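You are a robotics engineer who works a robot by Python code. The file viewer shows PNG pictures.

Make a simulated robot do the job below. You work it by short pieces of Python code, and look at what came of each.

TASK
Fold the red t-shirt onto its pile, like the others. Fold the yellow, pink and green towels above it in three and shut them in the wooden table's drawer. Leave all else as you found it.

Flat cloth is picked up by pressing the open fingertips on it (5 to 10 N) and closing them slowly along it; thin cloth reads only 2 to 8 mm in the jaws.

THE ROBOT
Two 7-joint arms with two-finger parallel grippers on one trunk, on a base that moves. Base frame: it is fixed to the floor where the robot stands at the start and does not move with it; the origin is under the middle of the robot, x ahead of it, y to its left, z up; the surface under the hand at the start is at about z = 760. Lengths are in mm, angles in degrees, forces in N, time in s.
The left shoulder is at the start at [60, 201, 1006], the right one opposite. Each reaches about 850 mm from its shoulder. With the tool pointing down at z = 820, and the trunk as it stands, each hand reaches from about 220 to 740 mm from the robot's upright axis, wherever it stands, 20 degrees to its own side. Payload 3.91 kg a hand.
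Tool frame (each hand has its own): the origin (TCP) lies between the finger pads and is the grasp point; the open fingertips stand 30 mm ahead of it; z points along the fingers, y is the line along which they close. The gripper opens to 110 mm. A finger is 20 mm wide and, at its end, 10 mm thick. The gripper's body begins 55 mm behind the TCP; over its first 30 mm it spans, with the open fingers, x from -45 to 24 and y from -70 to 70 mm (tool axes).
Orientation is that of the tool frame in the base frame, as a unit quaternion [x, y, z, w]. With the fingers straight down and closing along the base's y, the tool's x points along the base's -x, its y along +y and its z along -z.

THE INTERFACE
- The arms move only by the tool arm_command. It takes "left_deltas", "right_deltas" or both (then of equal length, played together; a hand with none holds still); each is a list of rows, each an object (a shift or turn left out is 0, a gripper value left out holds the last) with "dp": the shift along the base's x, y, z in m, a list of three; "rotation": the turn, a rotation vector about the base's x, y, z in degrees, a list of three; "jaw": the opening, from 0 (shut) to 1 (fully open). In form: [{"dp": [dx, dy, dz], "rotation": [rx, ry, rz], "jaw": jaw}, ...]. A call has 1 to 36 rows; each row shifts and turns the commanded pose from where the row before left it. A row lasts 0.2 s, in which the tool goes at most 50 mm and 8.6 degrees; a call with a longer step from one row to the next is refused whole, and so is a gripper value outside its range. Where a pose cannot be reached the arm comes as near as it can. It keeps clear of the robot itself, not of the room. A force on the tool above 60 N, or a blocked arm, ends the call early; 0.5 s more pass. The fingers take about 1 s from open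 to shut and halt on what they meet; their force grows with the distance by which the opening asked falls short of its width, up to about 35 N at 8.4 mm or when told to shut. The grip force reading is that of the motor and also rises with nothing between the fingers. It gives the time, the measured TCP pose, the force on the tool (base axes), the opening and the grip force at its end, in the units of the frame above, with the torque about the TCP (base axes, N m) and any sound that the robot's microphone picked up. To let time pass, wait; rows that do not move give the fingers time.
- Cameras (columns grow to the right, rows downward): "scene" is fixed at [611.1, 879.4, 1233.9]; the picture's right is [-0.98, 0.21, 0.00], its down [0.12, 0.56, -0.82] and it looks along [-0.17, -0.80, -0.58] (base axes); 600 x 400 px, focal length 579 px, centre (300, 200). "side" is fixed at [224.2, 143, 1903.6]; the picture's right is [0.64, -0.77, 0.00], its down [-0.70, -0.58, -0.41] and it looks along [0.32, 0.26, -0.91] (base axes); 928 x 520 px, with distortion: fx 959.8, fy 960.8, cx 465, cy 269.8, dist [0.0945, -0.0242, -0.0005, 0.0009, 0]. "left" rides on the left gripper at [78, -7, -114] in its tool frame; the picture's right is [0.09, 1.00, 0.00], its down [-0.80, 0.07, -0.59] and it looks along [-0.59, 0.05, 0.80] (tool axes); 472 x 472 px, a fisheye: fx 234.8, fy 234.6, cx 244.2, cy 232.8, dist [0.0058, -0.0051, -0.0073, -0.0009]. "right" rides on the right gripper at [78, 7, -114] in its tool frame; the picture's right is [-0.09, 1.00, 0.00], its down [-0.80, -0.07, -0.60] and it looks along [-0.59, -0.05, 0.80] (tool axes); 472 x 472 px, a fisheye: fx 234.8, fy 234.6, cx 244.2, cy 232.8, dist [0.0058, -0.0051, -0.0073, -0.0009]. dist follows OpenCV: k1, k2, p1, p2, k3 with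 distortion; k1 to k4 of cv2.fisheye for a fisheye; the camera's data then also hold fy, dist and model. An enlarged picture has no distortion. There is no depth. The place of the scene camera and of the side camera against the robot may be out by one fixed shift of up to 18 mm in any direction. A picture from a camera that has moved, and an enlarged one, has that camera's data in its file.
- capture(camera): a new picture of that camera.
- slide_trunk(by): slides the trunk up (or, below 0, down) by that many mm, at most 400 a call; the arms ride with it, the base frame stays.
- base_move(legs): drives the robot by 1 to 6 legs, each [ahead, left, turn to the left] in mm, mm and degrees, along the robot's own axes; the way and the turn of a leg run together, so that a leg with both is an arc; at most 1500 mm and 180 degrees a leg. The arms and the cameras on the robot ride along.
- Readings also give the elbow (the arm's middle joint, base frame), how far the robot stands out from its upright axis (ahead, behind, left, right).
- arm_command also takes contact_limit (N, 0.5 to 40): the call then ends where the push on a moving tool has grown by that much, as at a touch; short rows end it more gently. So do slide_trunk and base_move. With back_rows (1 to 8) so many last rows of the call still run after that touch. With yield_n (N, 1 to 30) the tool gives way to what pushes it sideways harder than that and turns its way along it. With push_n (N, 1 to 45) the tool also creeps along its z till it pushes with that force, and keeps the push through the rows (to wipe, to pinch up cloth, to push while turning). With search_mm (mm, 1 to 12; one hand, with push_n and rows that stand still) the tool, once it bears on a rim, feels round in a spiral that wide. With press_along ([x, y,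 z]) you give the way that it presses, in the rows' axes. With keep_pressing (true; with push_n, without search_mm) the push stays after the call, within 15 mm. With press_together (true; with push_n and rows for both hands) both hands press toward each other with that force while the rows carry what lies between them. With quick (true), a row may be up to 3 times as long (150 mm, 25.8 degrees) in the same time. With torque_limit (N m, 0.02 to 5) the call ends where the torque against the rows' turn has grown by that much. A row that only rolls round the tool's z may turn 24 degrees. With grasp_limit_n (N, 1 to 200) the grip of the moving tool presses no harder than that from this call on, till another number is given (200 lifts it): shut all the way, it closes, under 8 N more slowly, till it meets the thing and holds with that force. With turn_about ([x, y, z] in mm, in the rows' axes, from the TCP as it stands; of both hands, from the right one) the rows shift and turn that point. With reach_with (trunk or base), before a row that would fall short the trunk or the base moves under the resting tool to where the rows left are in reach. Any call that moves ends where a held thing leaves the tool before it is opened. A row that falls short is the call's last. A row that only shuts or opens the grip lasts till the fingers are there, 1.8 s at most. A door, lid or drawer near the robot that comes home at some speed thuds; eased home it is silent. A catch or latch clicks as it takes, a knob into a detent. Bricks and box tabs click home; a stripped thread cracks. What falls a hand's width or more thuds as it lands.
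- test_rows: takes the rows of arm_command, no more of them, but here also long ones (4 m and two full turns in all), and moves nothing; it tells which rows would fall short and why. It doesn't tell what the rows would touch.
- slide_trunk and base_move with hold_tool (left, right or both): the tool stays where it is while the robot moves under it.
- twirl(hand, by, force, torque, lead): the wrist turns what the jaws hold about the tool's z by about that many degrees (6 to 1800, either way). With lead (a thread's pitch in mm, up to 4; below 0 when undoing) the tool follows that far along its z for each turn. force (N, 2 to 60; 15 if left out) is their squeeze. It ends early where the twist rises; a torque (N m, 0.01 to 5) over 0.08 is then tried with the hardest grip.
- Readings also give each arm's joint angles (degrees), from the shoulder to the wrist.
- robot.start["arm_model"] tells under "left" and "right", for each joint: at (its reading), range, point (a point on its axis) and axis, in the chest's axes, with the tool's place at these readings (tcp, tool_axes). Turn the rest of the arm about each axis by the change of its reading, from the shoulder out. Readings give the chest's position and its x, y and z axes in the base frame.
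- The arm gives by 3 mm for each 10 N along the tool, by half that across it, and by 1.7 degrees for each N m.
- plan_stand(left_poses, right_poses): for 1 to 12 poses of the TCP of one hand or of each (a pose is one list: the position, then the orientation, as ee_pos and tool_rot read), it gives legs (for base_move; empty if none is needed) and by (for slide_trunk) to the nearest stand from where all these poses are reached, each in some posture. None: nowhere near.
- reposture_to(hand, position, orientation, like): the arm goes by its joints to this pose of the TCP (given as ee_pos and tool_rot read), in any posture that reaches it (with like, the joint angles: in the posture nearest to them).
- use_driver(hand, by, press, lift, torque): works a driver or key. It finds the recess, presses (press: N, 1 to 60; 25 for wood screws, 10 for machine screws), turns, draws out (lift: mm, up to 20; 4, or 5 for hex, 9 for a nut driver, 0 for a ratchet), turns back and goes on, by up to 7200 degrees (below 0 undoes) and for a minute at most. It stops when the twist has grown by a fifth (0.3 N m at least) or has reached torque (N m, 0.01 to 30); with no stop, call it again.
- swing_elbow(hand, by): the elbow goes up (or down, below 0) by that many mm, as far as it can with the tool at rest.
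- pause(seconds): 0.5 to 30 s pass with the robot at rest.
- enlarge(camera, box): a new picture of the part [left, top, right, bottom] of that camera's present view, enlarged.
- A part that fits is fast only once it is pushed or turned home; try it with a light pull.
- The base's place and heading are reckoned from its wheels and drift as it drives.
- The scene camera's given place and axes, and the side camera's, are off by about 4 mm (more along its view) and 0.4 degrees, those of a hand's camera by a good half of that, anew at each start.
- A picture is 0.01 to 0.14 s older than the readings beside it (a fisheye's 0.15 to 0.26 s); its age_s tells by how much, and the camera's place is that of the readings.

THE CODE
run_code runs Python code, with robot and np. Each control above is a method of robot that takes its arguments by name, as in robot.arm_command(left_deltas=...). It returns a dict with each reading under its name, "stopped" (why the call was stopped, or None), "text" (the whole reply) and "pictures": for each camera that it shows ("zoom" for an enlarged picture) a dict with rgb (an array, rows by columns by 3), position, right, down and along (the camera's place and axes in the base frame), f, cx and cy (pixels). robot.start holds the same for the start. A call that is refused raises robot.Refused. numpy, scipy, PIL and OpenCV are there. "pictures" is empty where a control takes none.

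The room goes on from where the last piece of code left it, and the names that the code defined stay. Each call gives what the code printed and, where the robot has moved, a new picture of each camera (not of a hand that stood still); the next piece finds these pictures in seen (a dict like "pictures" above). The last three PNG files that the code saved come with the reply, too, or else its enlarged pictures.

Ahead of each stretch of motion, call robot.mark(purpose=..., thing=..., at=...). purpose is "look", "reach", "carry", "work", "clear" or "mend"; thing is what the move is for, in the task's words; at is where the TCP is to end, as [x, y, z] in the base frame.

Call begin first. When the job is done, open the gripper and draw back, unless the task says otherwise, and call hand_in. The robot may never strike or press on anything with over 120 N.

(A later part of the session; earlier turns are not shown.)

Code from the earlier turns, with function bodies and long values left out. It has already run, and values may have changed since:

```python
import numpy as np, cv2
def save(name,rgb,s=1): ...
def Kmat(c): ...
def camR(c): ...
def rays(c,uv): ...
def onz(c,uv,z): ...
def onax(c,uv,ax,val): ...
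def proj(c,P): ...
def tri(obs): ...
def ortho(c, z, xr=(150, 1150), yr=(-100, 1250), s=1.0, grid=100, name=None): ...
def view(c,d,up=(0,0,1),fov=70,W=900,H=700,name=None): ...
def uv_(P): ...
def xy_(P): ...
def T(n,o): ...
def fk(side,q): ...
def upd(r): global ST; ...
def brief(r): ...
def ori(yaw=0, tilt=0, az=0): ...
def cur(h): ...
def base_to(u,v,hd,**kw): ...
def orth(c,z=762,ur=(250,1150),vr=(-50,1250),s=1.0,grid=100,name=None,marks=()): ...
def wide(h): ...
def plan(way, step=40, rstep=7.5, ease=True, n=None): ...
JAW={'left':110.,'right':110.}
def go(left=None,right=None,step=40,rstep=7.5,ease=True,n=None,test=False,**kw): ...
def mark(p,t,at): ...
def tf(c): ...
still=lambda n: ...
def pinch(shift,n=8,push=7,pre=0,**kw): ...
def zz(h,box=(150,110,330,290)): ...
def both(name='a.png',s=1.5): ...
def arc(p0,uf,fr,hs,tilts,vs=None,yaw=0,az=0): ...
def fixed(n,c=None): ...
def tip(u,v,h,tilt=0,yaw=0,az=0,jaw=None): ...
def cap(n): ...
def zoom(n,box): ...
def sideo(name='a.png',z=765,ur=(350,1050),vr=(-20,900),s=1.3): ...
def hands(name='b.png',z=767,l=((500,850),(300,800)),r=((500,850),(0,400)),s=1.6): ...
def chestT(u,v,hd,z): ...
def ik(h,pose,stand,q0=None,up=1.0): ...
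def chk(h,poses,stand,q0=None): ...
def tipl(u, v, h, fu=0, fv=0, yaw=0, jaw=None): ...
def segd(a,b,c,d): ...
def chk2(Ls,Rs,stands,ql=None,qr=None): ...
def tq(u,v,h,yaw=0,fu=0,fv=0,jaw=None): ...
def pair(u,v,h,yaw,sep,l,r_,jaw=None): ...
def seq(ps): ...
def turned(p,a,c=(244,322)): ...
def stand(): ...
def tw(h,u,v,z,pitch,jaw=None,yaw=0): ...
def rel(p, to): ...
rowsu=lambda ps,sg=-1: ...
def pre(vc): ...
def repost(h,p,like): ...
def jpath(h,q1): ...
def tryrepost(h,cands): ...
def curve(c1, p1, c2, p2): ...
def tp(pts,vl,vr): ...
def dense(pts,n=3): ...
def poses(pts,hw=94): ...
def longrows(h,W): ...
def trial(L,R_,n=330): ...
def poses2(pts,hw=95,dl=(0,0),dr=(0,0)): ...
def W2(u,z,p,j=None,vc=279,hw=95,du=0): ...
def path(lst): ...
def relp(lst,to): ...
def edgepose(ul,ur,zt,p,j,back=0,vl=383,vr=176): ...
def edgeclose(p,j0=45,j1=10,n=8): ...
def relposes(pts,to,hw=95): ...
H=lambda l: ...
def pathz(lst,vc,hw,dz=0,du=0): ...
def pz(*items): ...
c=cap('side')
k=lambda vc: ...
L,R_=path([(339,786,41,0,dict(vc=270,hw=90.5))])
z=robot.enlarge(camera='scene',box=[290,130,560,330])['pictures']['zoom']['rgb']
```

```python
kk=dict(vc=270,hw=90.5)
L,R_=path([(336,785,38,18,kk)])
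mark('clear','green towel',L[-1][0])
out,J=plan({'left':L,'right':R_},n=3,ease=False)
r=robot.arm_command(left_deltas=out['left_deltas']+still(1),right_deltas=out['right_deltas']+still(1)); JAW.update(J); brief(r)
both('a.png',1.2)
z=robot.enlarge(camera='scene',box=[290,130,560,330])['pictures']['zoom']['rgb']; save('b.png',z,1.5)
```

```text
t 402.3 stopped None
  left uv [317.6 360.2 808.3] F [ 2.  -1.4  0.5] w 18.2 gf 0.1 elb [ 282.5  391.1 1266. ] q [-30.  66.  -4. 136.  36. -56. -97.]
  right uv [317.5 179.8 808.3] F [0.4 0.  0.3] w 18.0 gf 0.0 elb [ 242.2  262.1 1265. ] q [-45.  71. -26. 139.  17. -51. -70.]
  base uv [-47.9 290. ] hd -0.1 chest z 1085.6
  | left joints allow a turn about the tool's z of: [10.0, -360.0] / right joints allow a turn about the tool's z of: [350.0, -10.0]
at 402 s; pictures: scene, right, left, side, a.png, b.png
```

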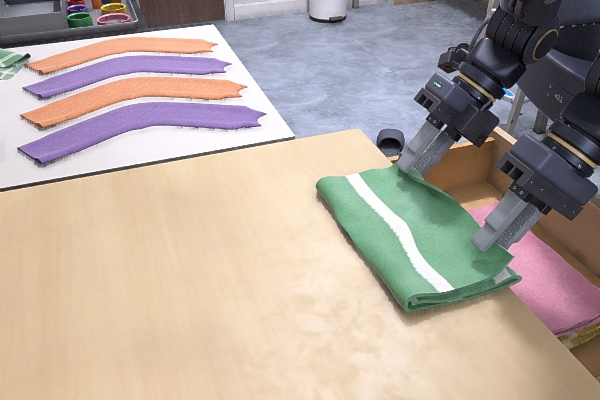

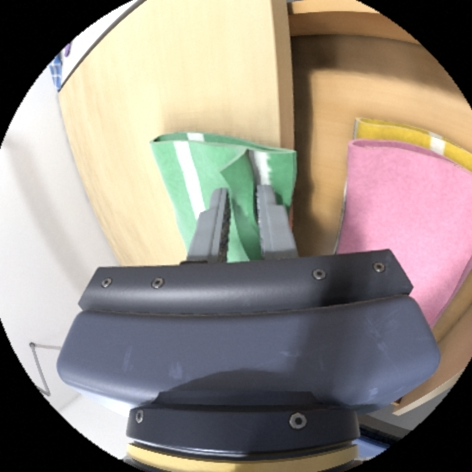

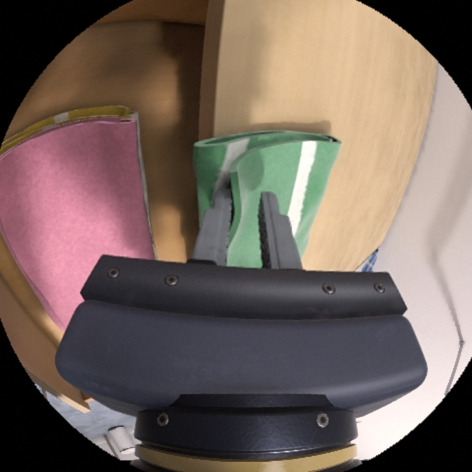

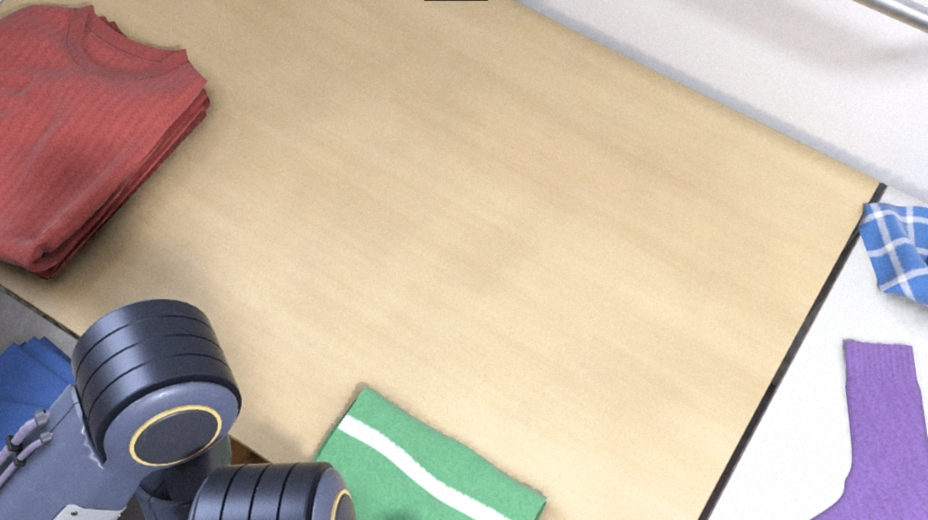

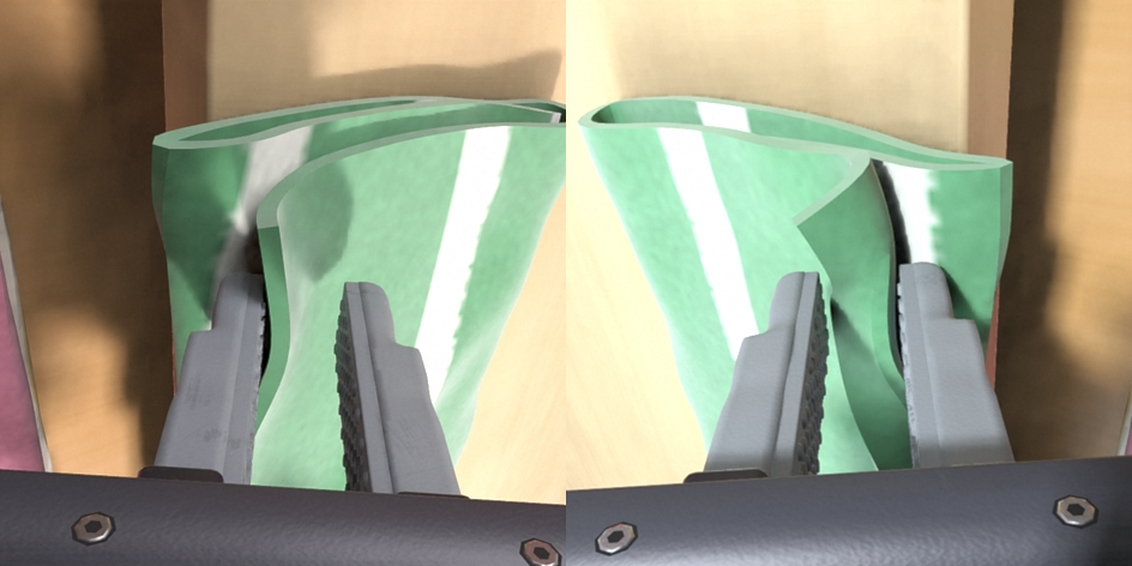

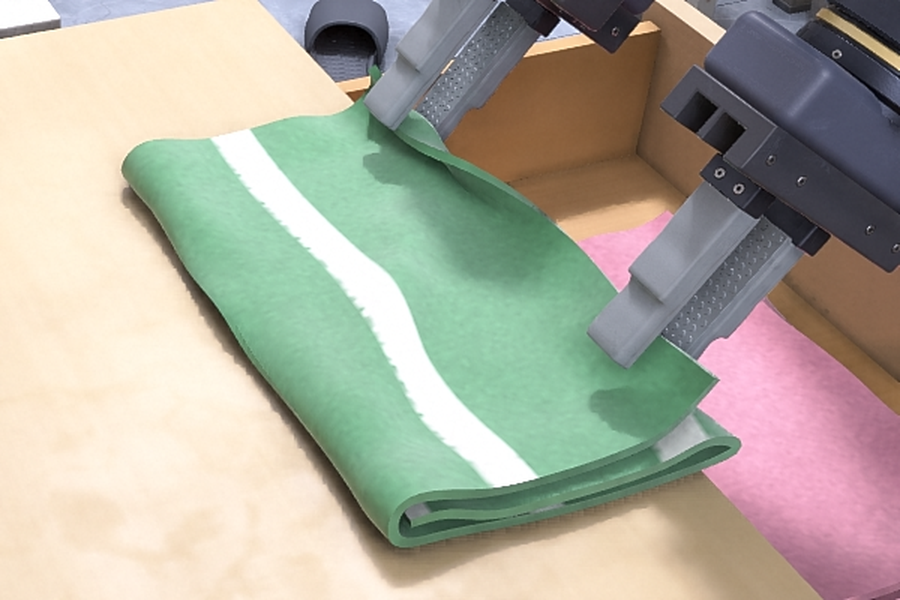

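```python
z=robot.enlarge(camera='right',box=[180,120,320,260])['pictures']['zoom']['rgb']; save('a.png',z,1.6)
z=robot.enlarge(camera='scene',box=[370,135,470,215])['pictures']['zoom']['rgb']; save('b.png',z,1.6)
```

```text
at 402 s; pictures: a.png, b.png
```

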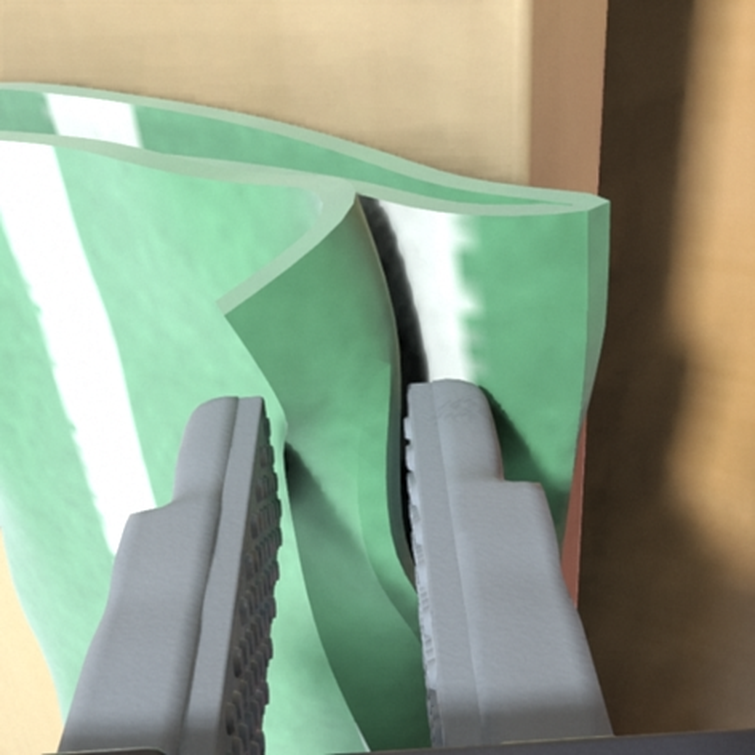

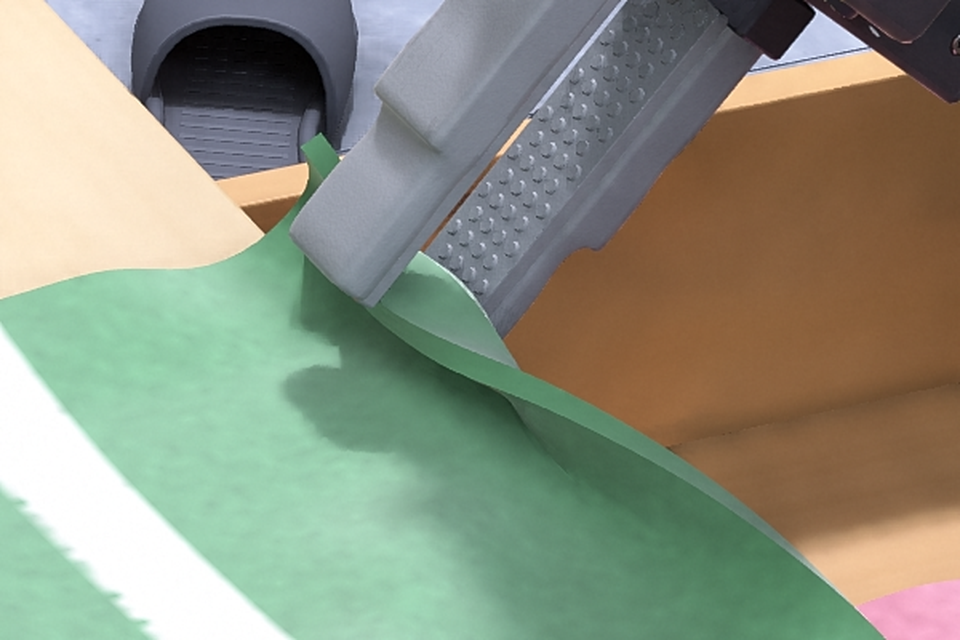

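```python
L=[tw('left',341,360.5,783,20,26),tw('left',336,360.5,780,10,26)]
R_=[tw('right',345,179,785,22,34),tw('right',341,178,779,8,34)]
print(trial(L,R_))
go(L,R_,step=12,rstep=6,test=True)
```

```text
every row is in reach
7 rows: every row is in reach
at 402 s; pictures: scene, side
```

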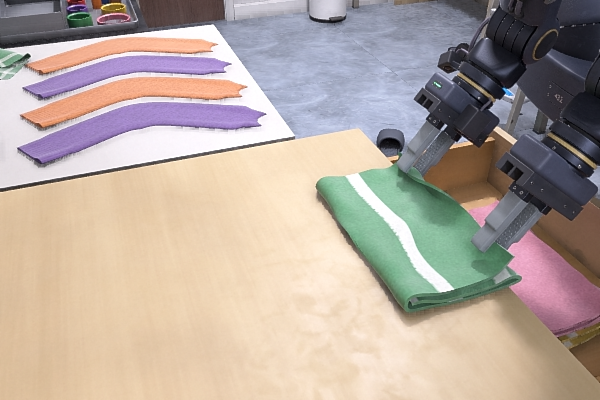

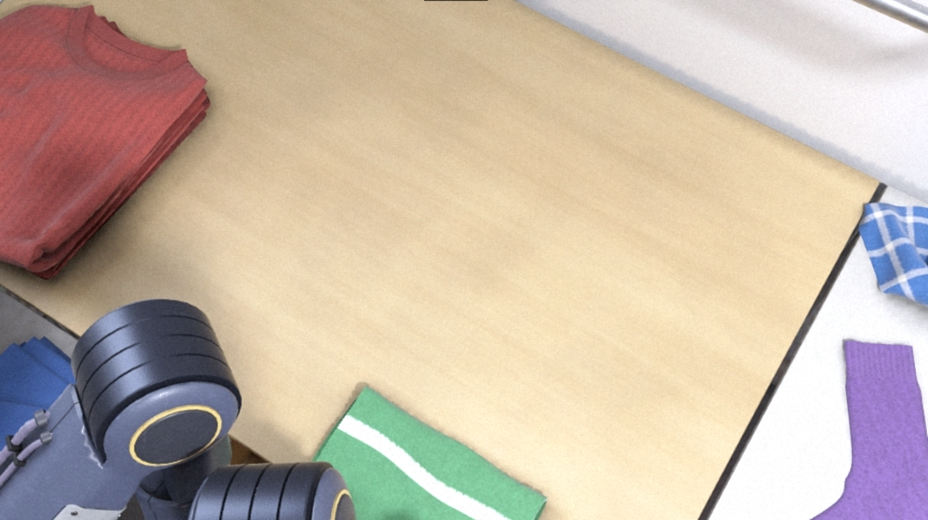

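```python
mark('work','green towel',L[-1][0])
r=go(L,R_,step=12,rstep=6)
both('a.png',1.2)
z=robot.enlarge(camera='scene',box=[290,130,560,330])['pictures']['zoom']['rgb']; save('b.png',z,1.5)
```

```text
t 404.3 stopped None
  left uv [330.8 361.  810. ] F [ 0.9 -0.5  0.6] w 24.2 gf 0.1 elb [ 214.2  344.2 1314. ] q [ -47.   61.  -32.  122.   67.    6. -128.]
  right uv [336.9 177.4 808.8] F [-0.2  0.2 -0.2] w 34.0 gf 0.0 elb [ 244.1  172.1 1318. ] q [-34.  56. -26. 122.   4.   4. -76.]
  base uv [-48.  290.1] hd -0.1 chest z 1084.9
  | left joints allow a turn about the tool's z of: [180.0, -190.0] / right joints allow a turn about the tool's z of: [140.0, -170.0]
at 404 s; pictures: scene, right, left, side, a.png, b.png
```

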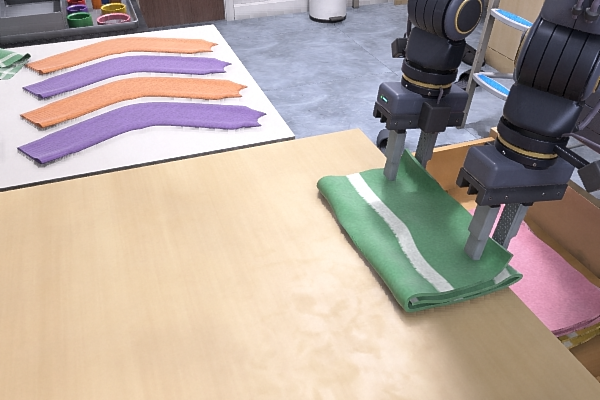

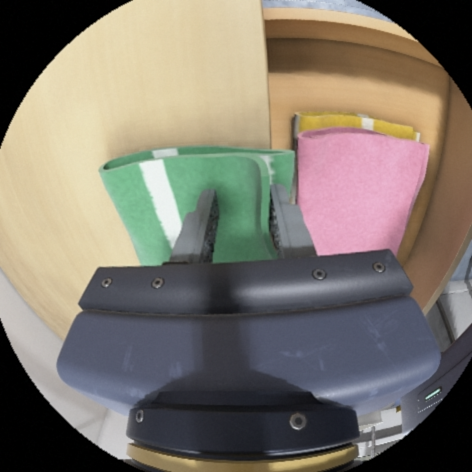

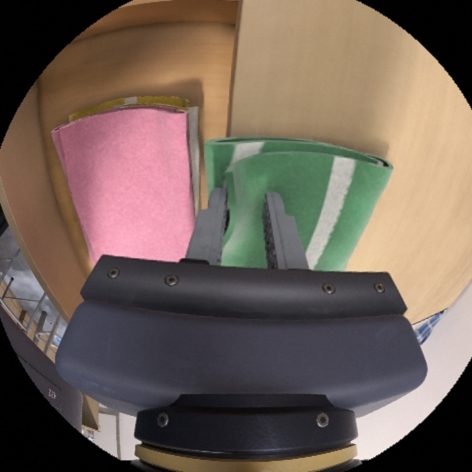

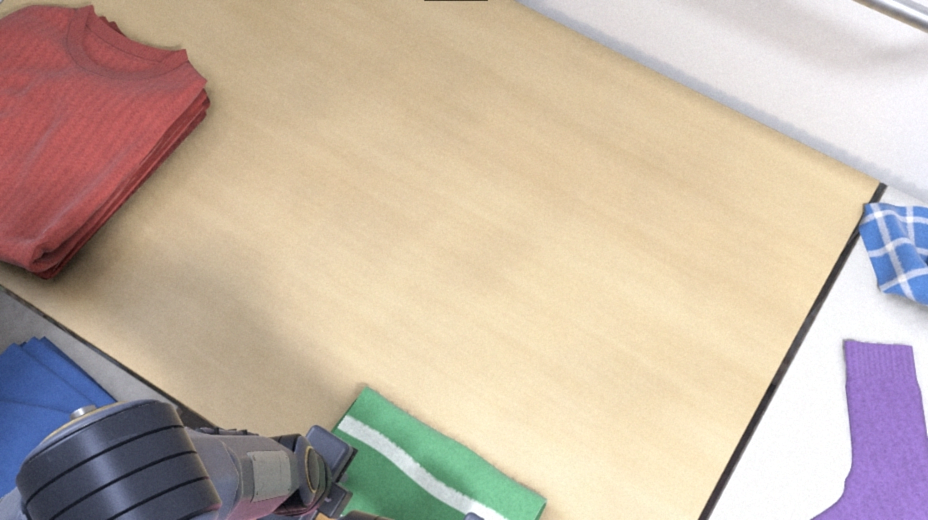

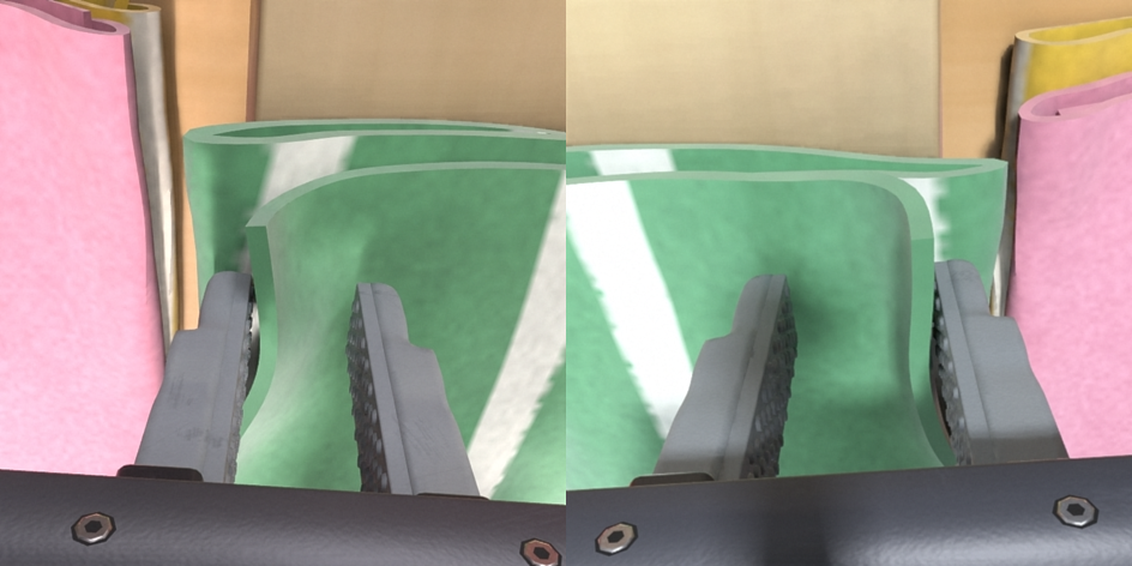

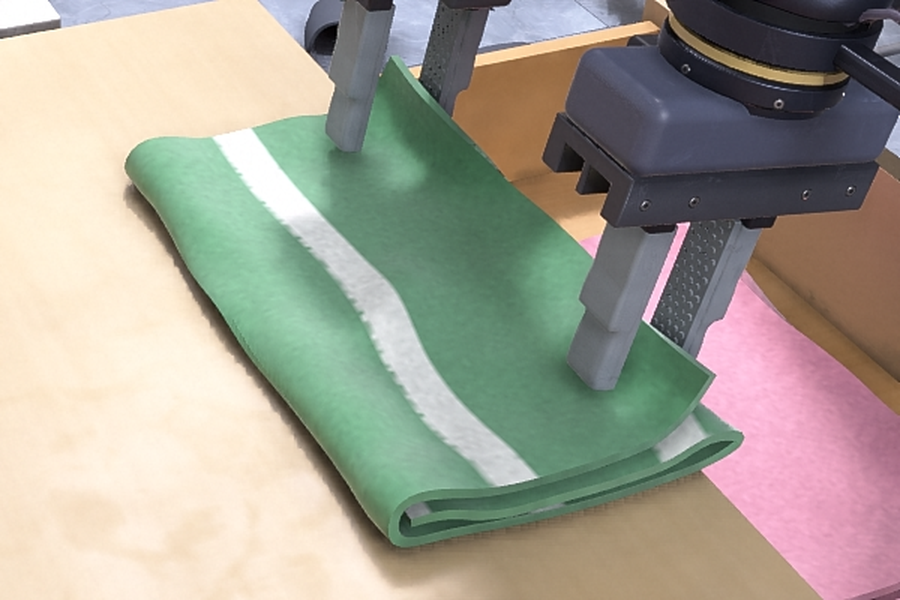

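```python
mark('clear','green towel',(239,353,810))
r=base_to(-140,282,0)
z=robot.enlarge(camera='scene',box=[290,130,560,330])['pictures']['zoom']['rgb']; save('a.png',z,1.5)
hands('b.png',z=760,l=((230,520),(280,460)),r=((230,520),(80,260)),s=3.0)
hands('c.png',z=772,l=((230,520),(280,460)),r=((230,520),(80,260)),s=3.0)
```

```text
leg [-92.   -8.1   0.1]
t 405.8 stopped None
  left uv [240.4 353.3 810.1] F [ 0.9 -0.5  0.4] w 24.2 gf 0.0 elb [ 124.5  336.2 1314. ] q [ -47.   61.  -32.  122.   67.    6. -128.]
  right uv [246.8 169.7 808.9] F [-0.1 -0.2  0. ] w 34.0 gf 0.0 elb [ 154.5  164.2 1318. ] q [-35.  56. -26. 122.   4.   4. -76.]
  base uv [-134.6  278. ] hd -0.1 chest z 1084.9
at 406 s; pictures: scene, right, left, side, a.png, b.png, c.png
```

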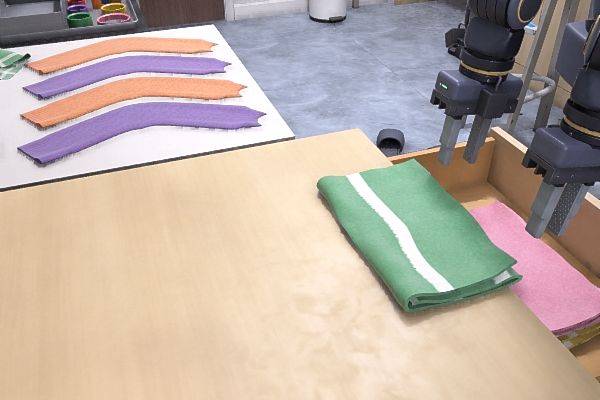

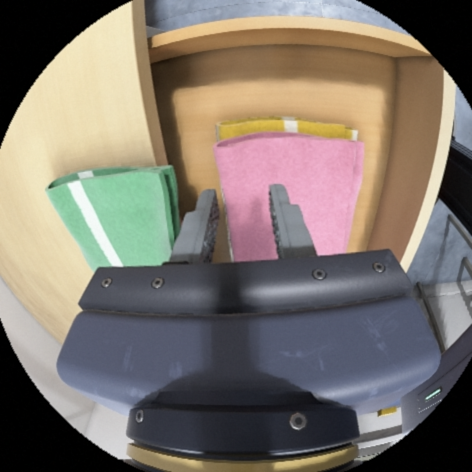

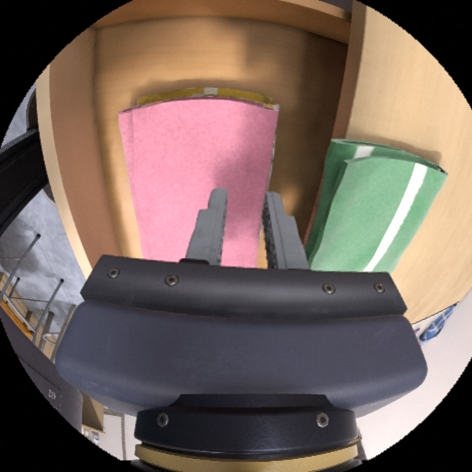

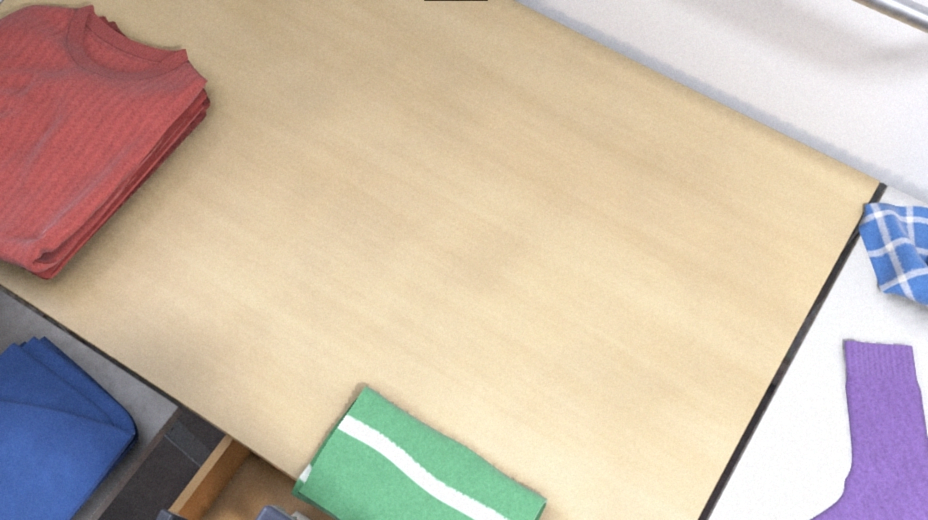

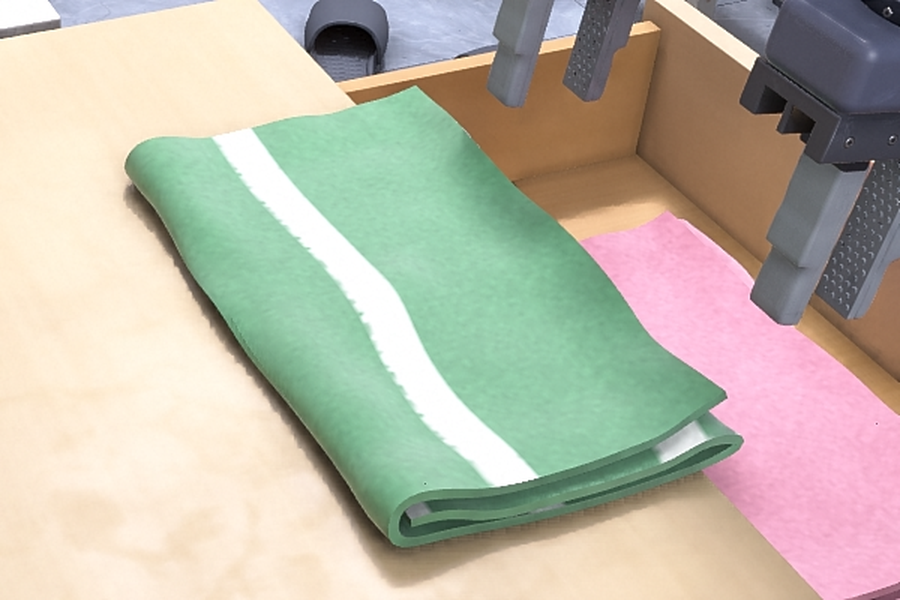

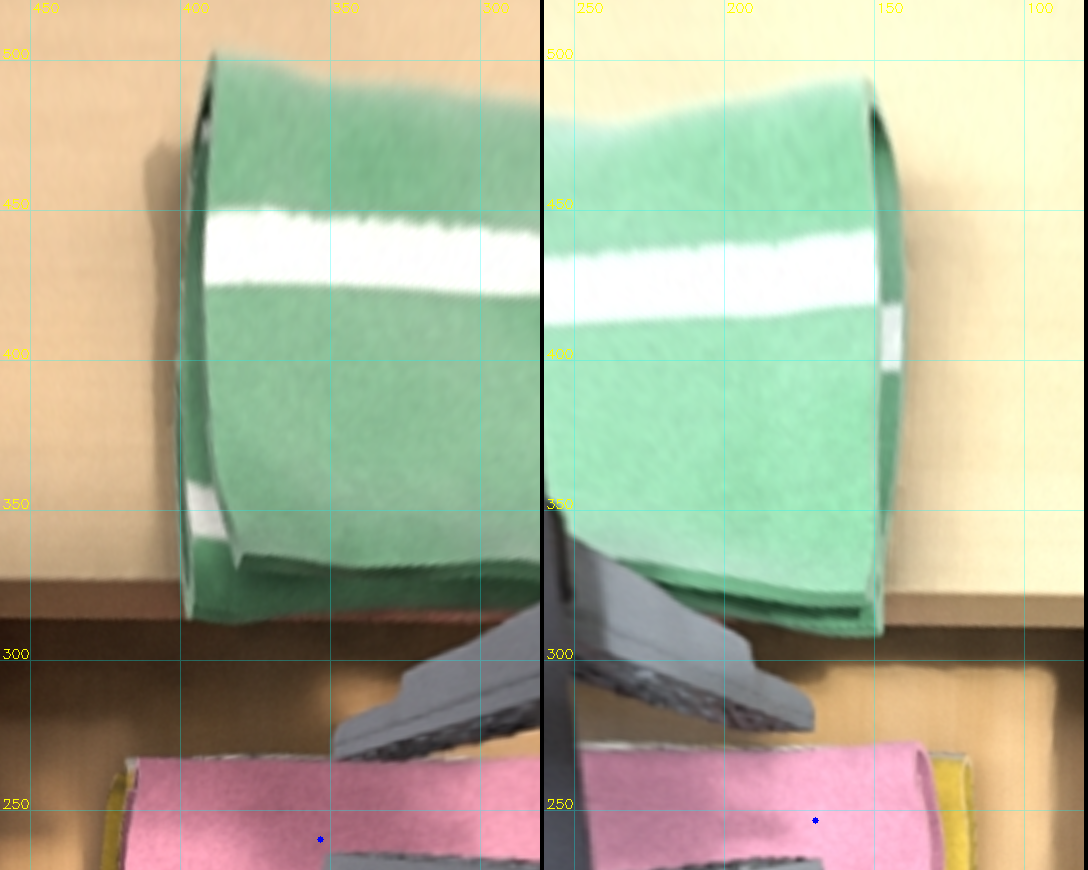

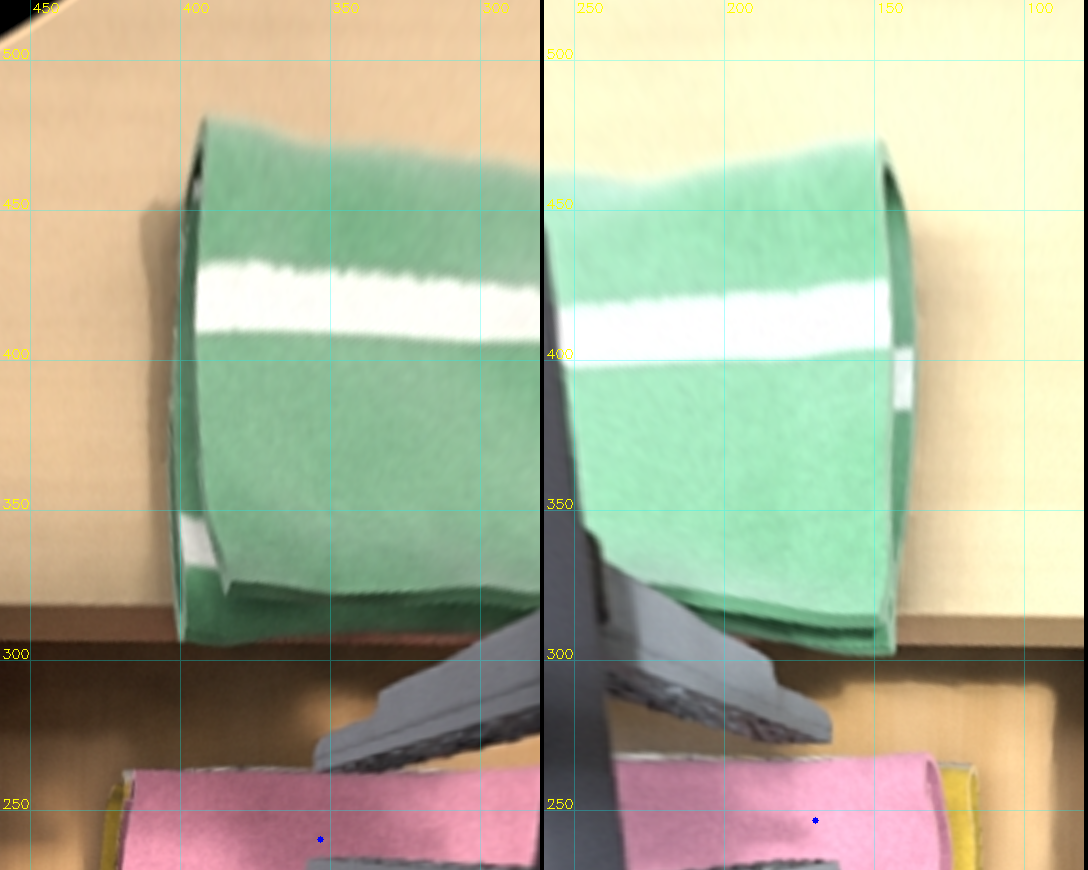

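```python
p,j=40,45
P=[edgepose(338.5,335,773.3,p,j,back=b,vl=363,vr=178) for b in (40,8,0)]
L=[x[0] for x in P]; R_=[x[1] for x in P]
print(trial(L,R_))
go(L,R_,step=15,test=True)
```

```text
every row is in reach
8 rows: every row is in reach
at 406 s; pictures: scene, side
```

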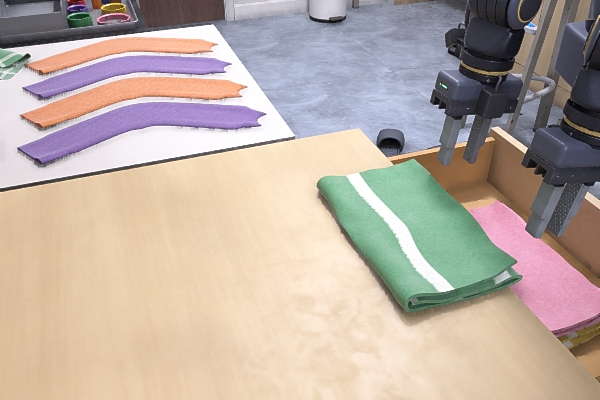

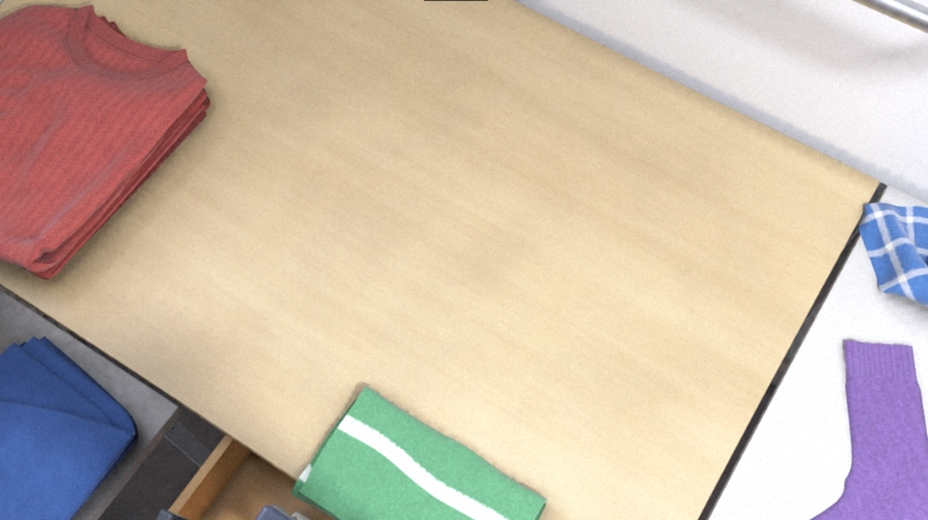

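```python
mark('reach','green towel',L[-1][0])
r=go(L,R_,step=15)
both('a.png',1.2)
z=robot.enlarge(camera='scene',box=[290,130,560,330])['pictures']['zoom']['rgb']; save('b.png',z,1.5)
```

```text
t 407.7 stopped None
  left uv [301.4 363.3 781.7] F [ 1.2 -1.5  1.5] w 45.0 gf 0.0 elb [ 223.1  439.8 1237. ] q [ -17.   68.   -3.  124.   31.  -52. -109.]
  right uv [298.8 178.2 781.9] F [-0.4  0.6  0.5] w 45.8 gf 0.2 elb [ 169.4  252.  1243. ] q [-41.  75. -30. 126.  13. -43. -70.]
  base uv [-134.6  278. ] hd -0.1 chest z 1084.3
  | left joints allow a turn about the tool's z of: [40.0, -360.0] / right joints allow a turn about the tool's z of: [360.0, -60.0]
at 408 s; pictures: scene, right, left, side, a.png, b.png
```

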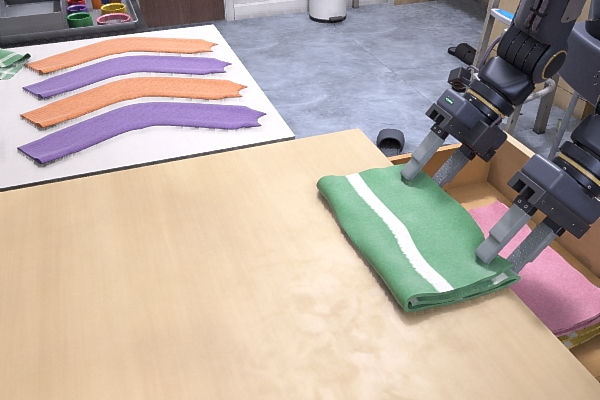

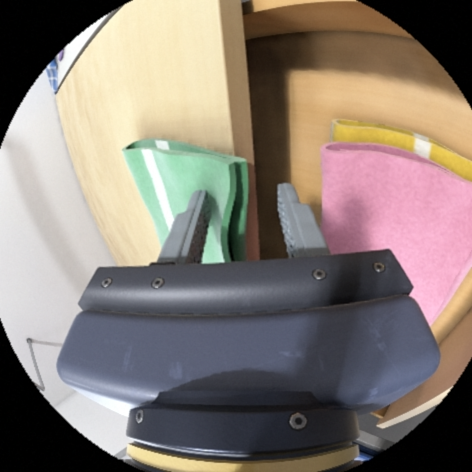

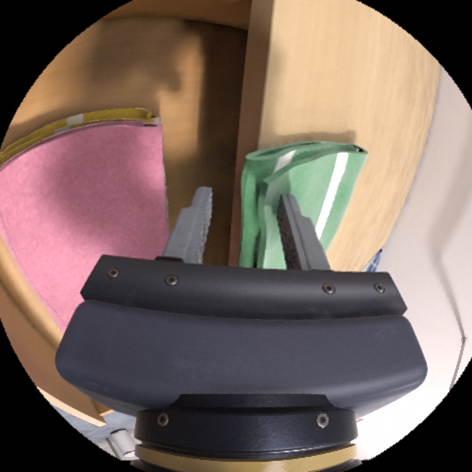

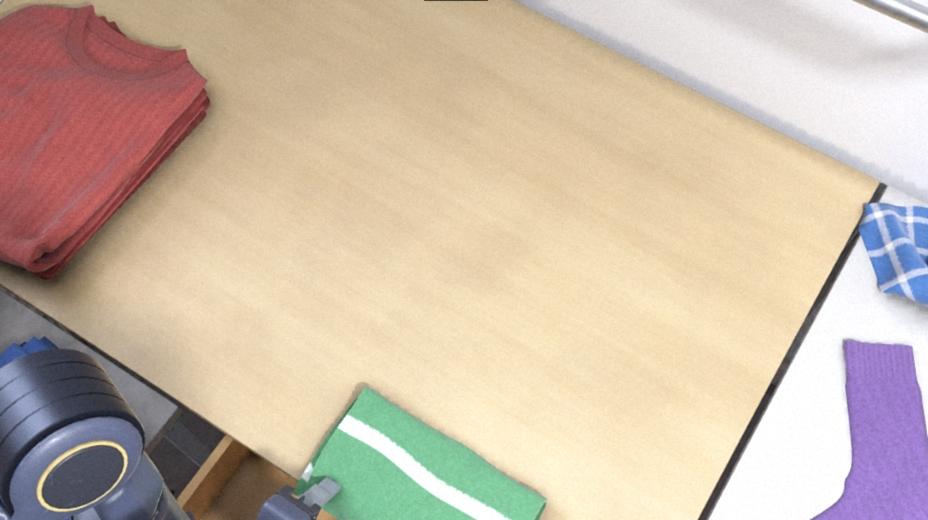

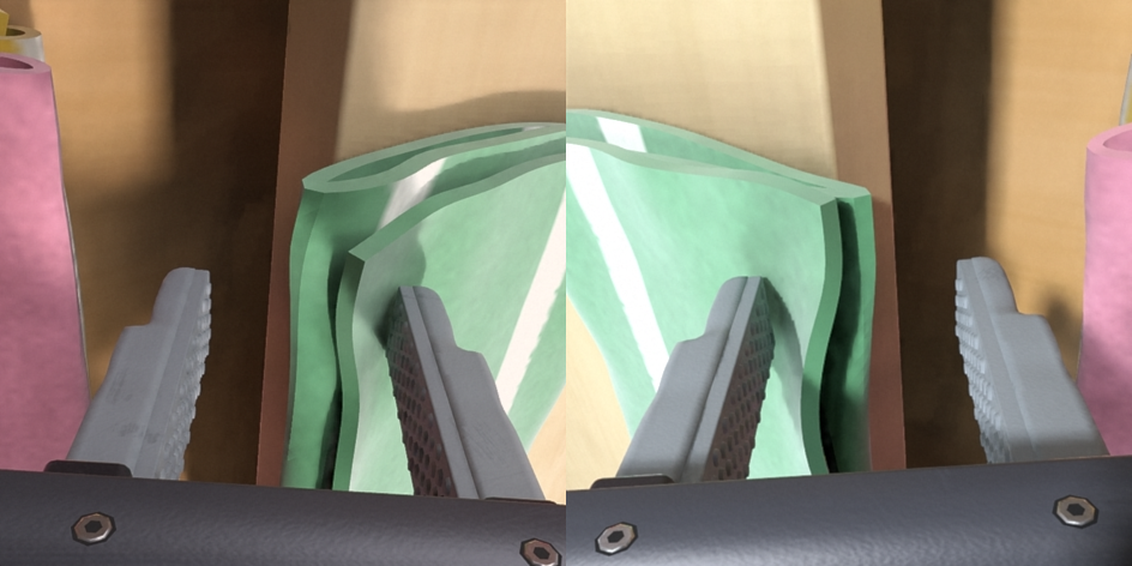

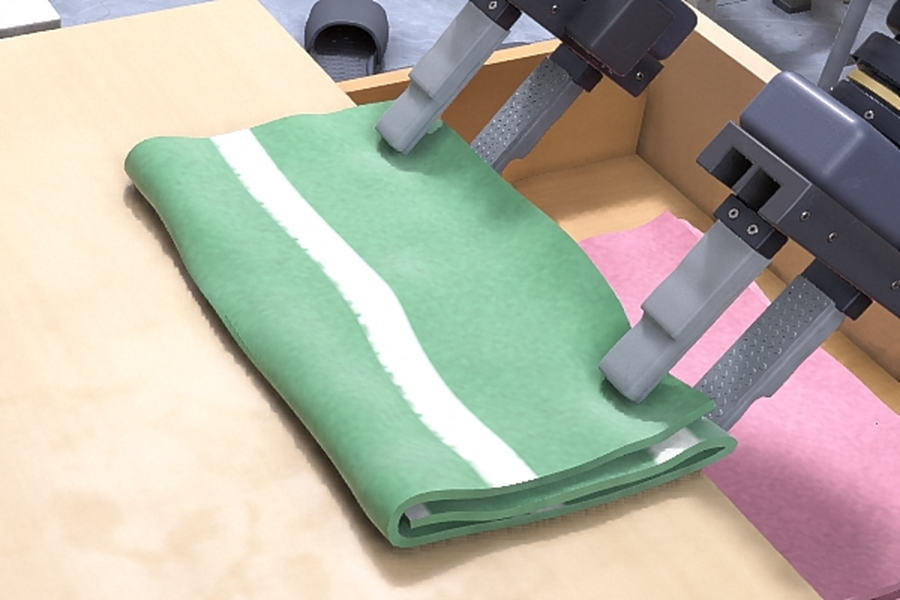

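```python
hands('b.png',z=760,l=((280,380),(340,460)),r=((280,380),(80,200)),s=5.0)
```

```text
at 408 s; pictures: b.png
```

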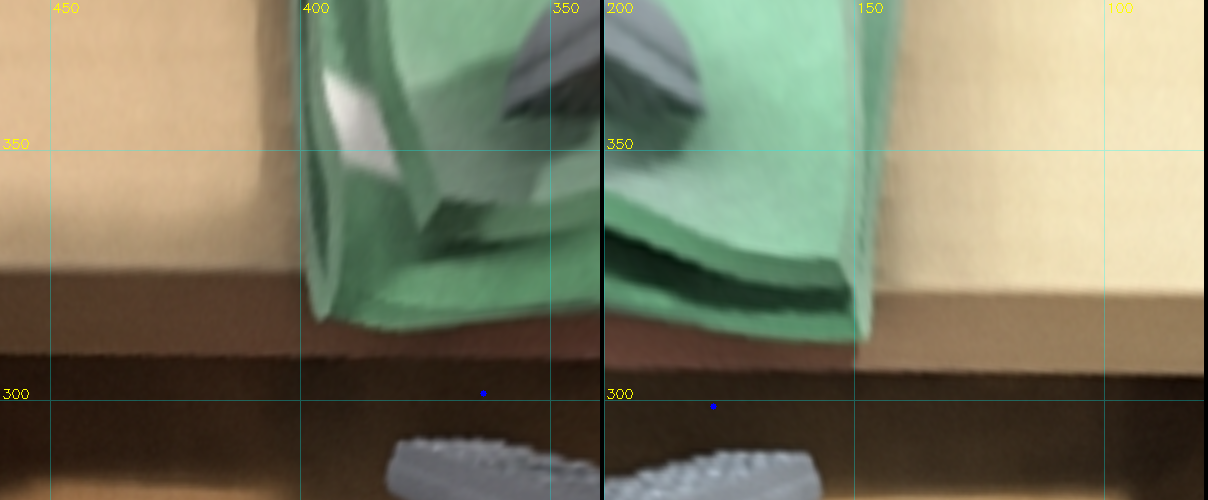

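```python
mark('work','green towel',cur('left')[0]+np.array([13.4,0,11.2]))
r=edgeclose(40,45,10)
both('a.png',1.2)
z=robot.enlarge(camera='scene',box=[290,130,560,330])['pictures']['zoom']['rgb']; save('b.png',z,1.5)
```

```text
t 415.6 stopped None
  left uv [315.1 362.7 793.1] F [ 1.6 -3.9  1.8] w 8.6 gf 12.8 elb [ 216.4  442.7 1250. ] q [ -18.   65.   -3.  122.   32.  -49. -110.]
  right uv [311.8 178.2 793.2] F [-0.2  2.1  0.6] w 8.0 gf 12.1 elb [ 166.3  243.3 1255. ] q [-41.  72. -31. 125.  12. -40. -71.]
  base uv [-134.6  278. ] hd -0.1 chest z 1084.2
  | left joints allow a turn about the tool's z of: [50.0, -360.0] / right joints allow a turn about the tool's z of: [360.0, -70.0]
at 416 s; pictures: scene, right, left, side, a.png, b.png
```

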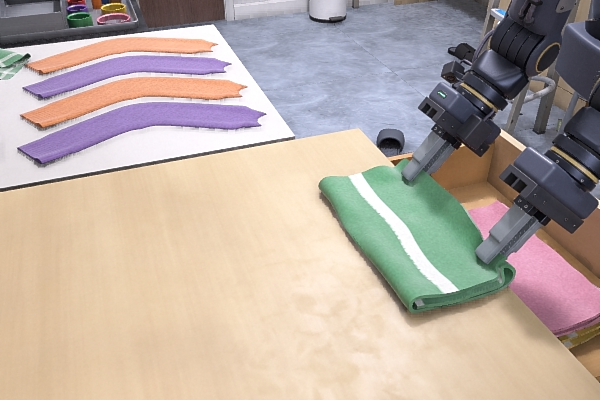

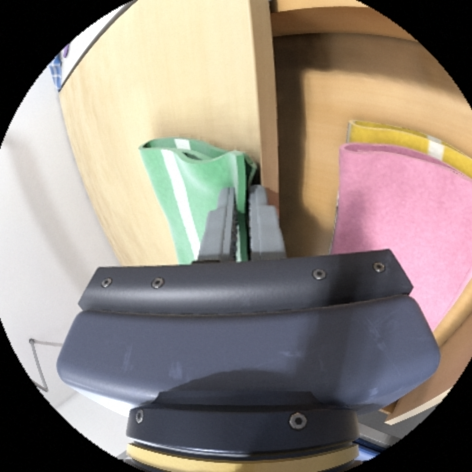

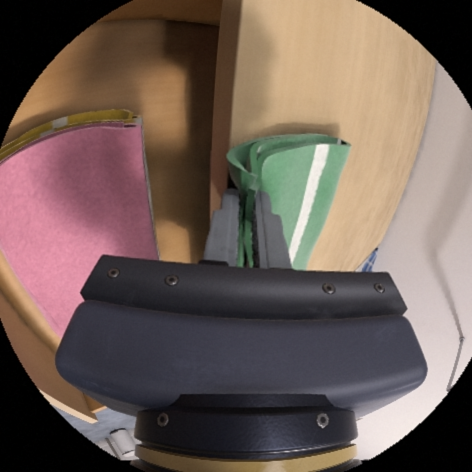

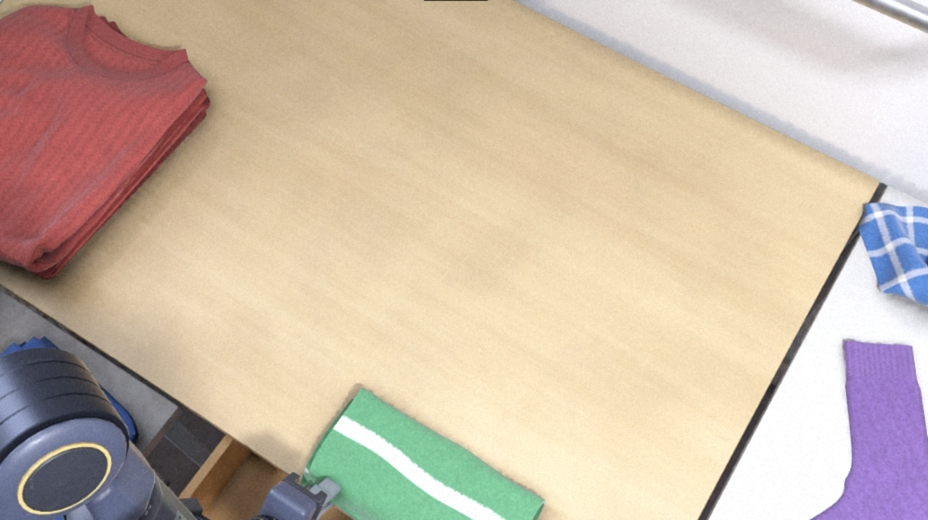

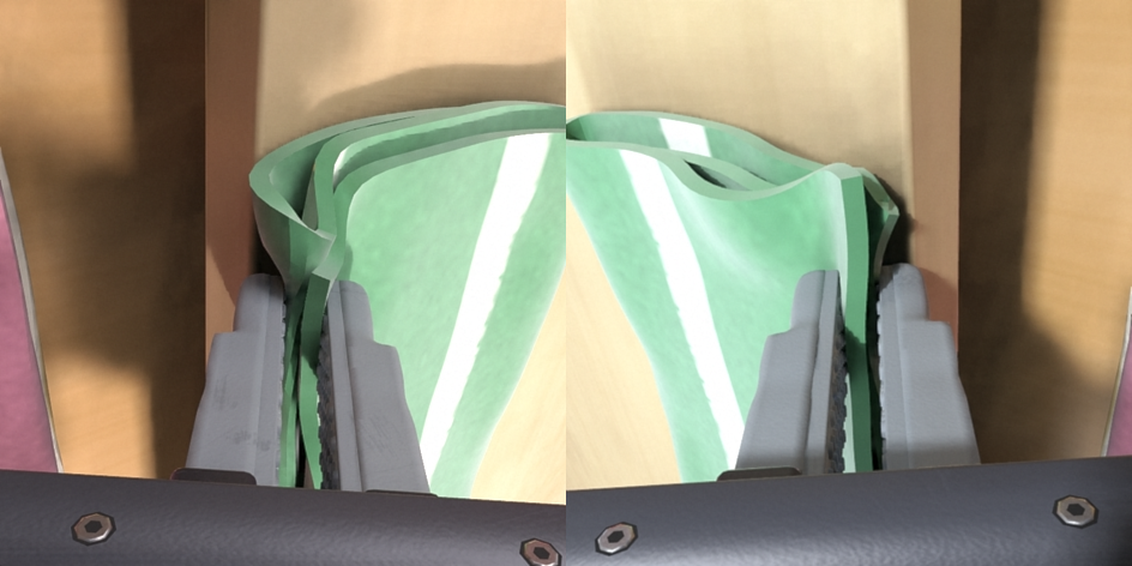

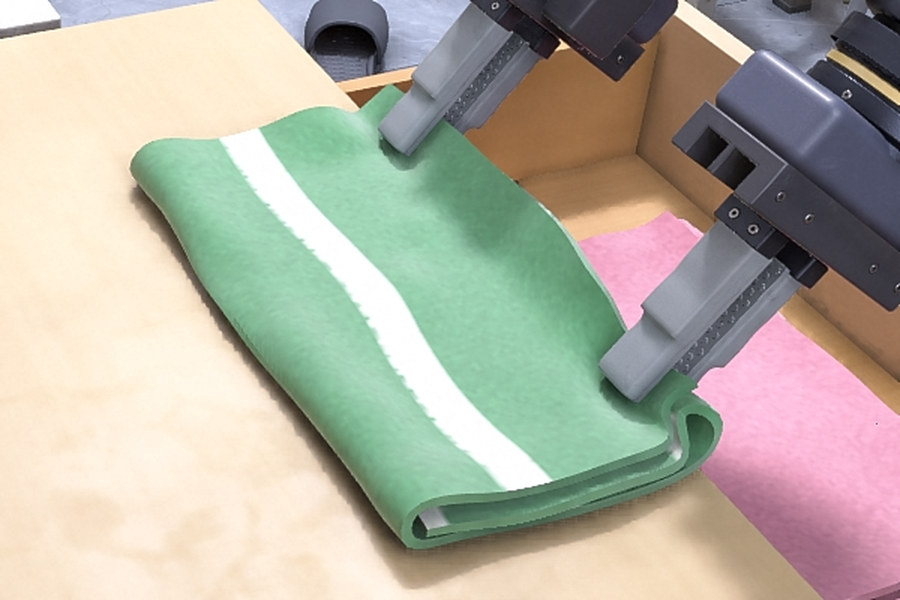

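```python
k=lambda vc,du=0:dict(vc=vc,hw=91,du=du)
L,R_=path([(335,793,40,0,k(270.5,3)),(338,848,35,0,k(272,2)),(321,904,20,0,k(276)),(294,893,14,0,k(281)),(288,835,14,0,k(282))])
t=robot.test_rows(**plan({'left':L,'right':R_},step=22)[0])['text']; print(t)
if t.startswith('every'):
    mark('carry','green towel',L[-1][0])
    r=go(L,R_,step=22)
    both('a.png',1.2)
    z=robot.enlarge(camera='scene',box=[380,100,600,350])['pictures']['zoom']['rgb']; save('b.png',z,1.5)
```

```text
every row is in reach
t 419.1 stopped None
  left uv [280.9 372.9 863.7] F [ 1.1 -1.2  0.7] w 8.2 gf 11.9 elb [  97.6  354.7 1346. ] q [ -50.   54.  -40.  120.   40.   12. -106.]
  right uv [280.8 191.  863. ] F [-0.2  0.7 -0.5] w 7.8 gf 11.2 elb [ 108.3  182.  1350. ] q [-45.  51. -33. 120.   8.   9. -77.]
  base uv [-134.6  278. ] hd -0.1 chest z 1084.9
  | left joints allow a turn about the tool's z of: [170.0, -80.0] / right joints allow a turn about the tool's z of: [90.0, -170.0]
at 420 s; pictures: scene, right, left, side, a.png, b.png
```

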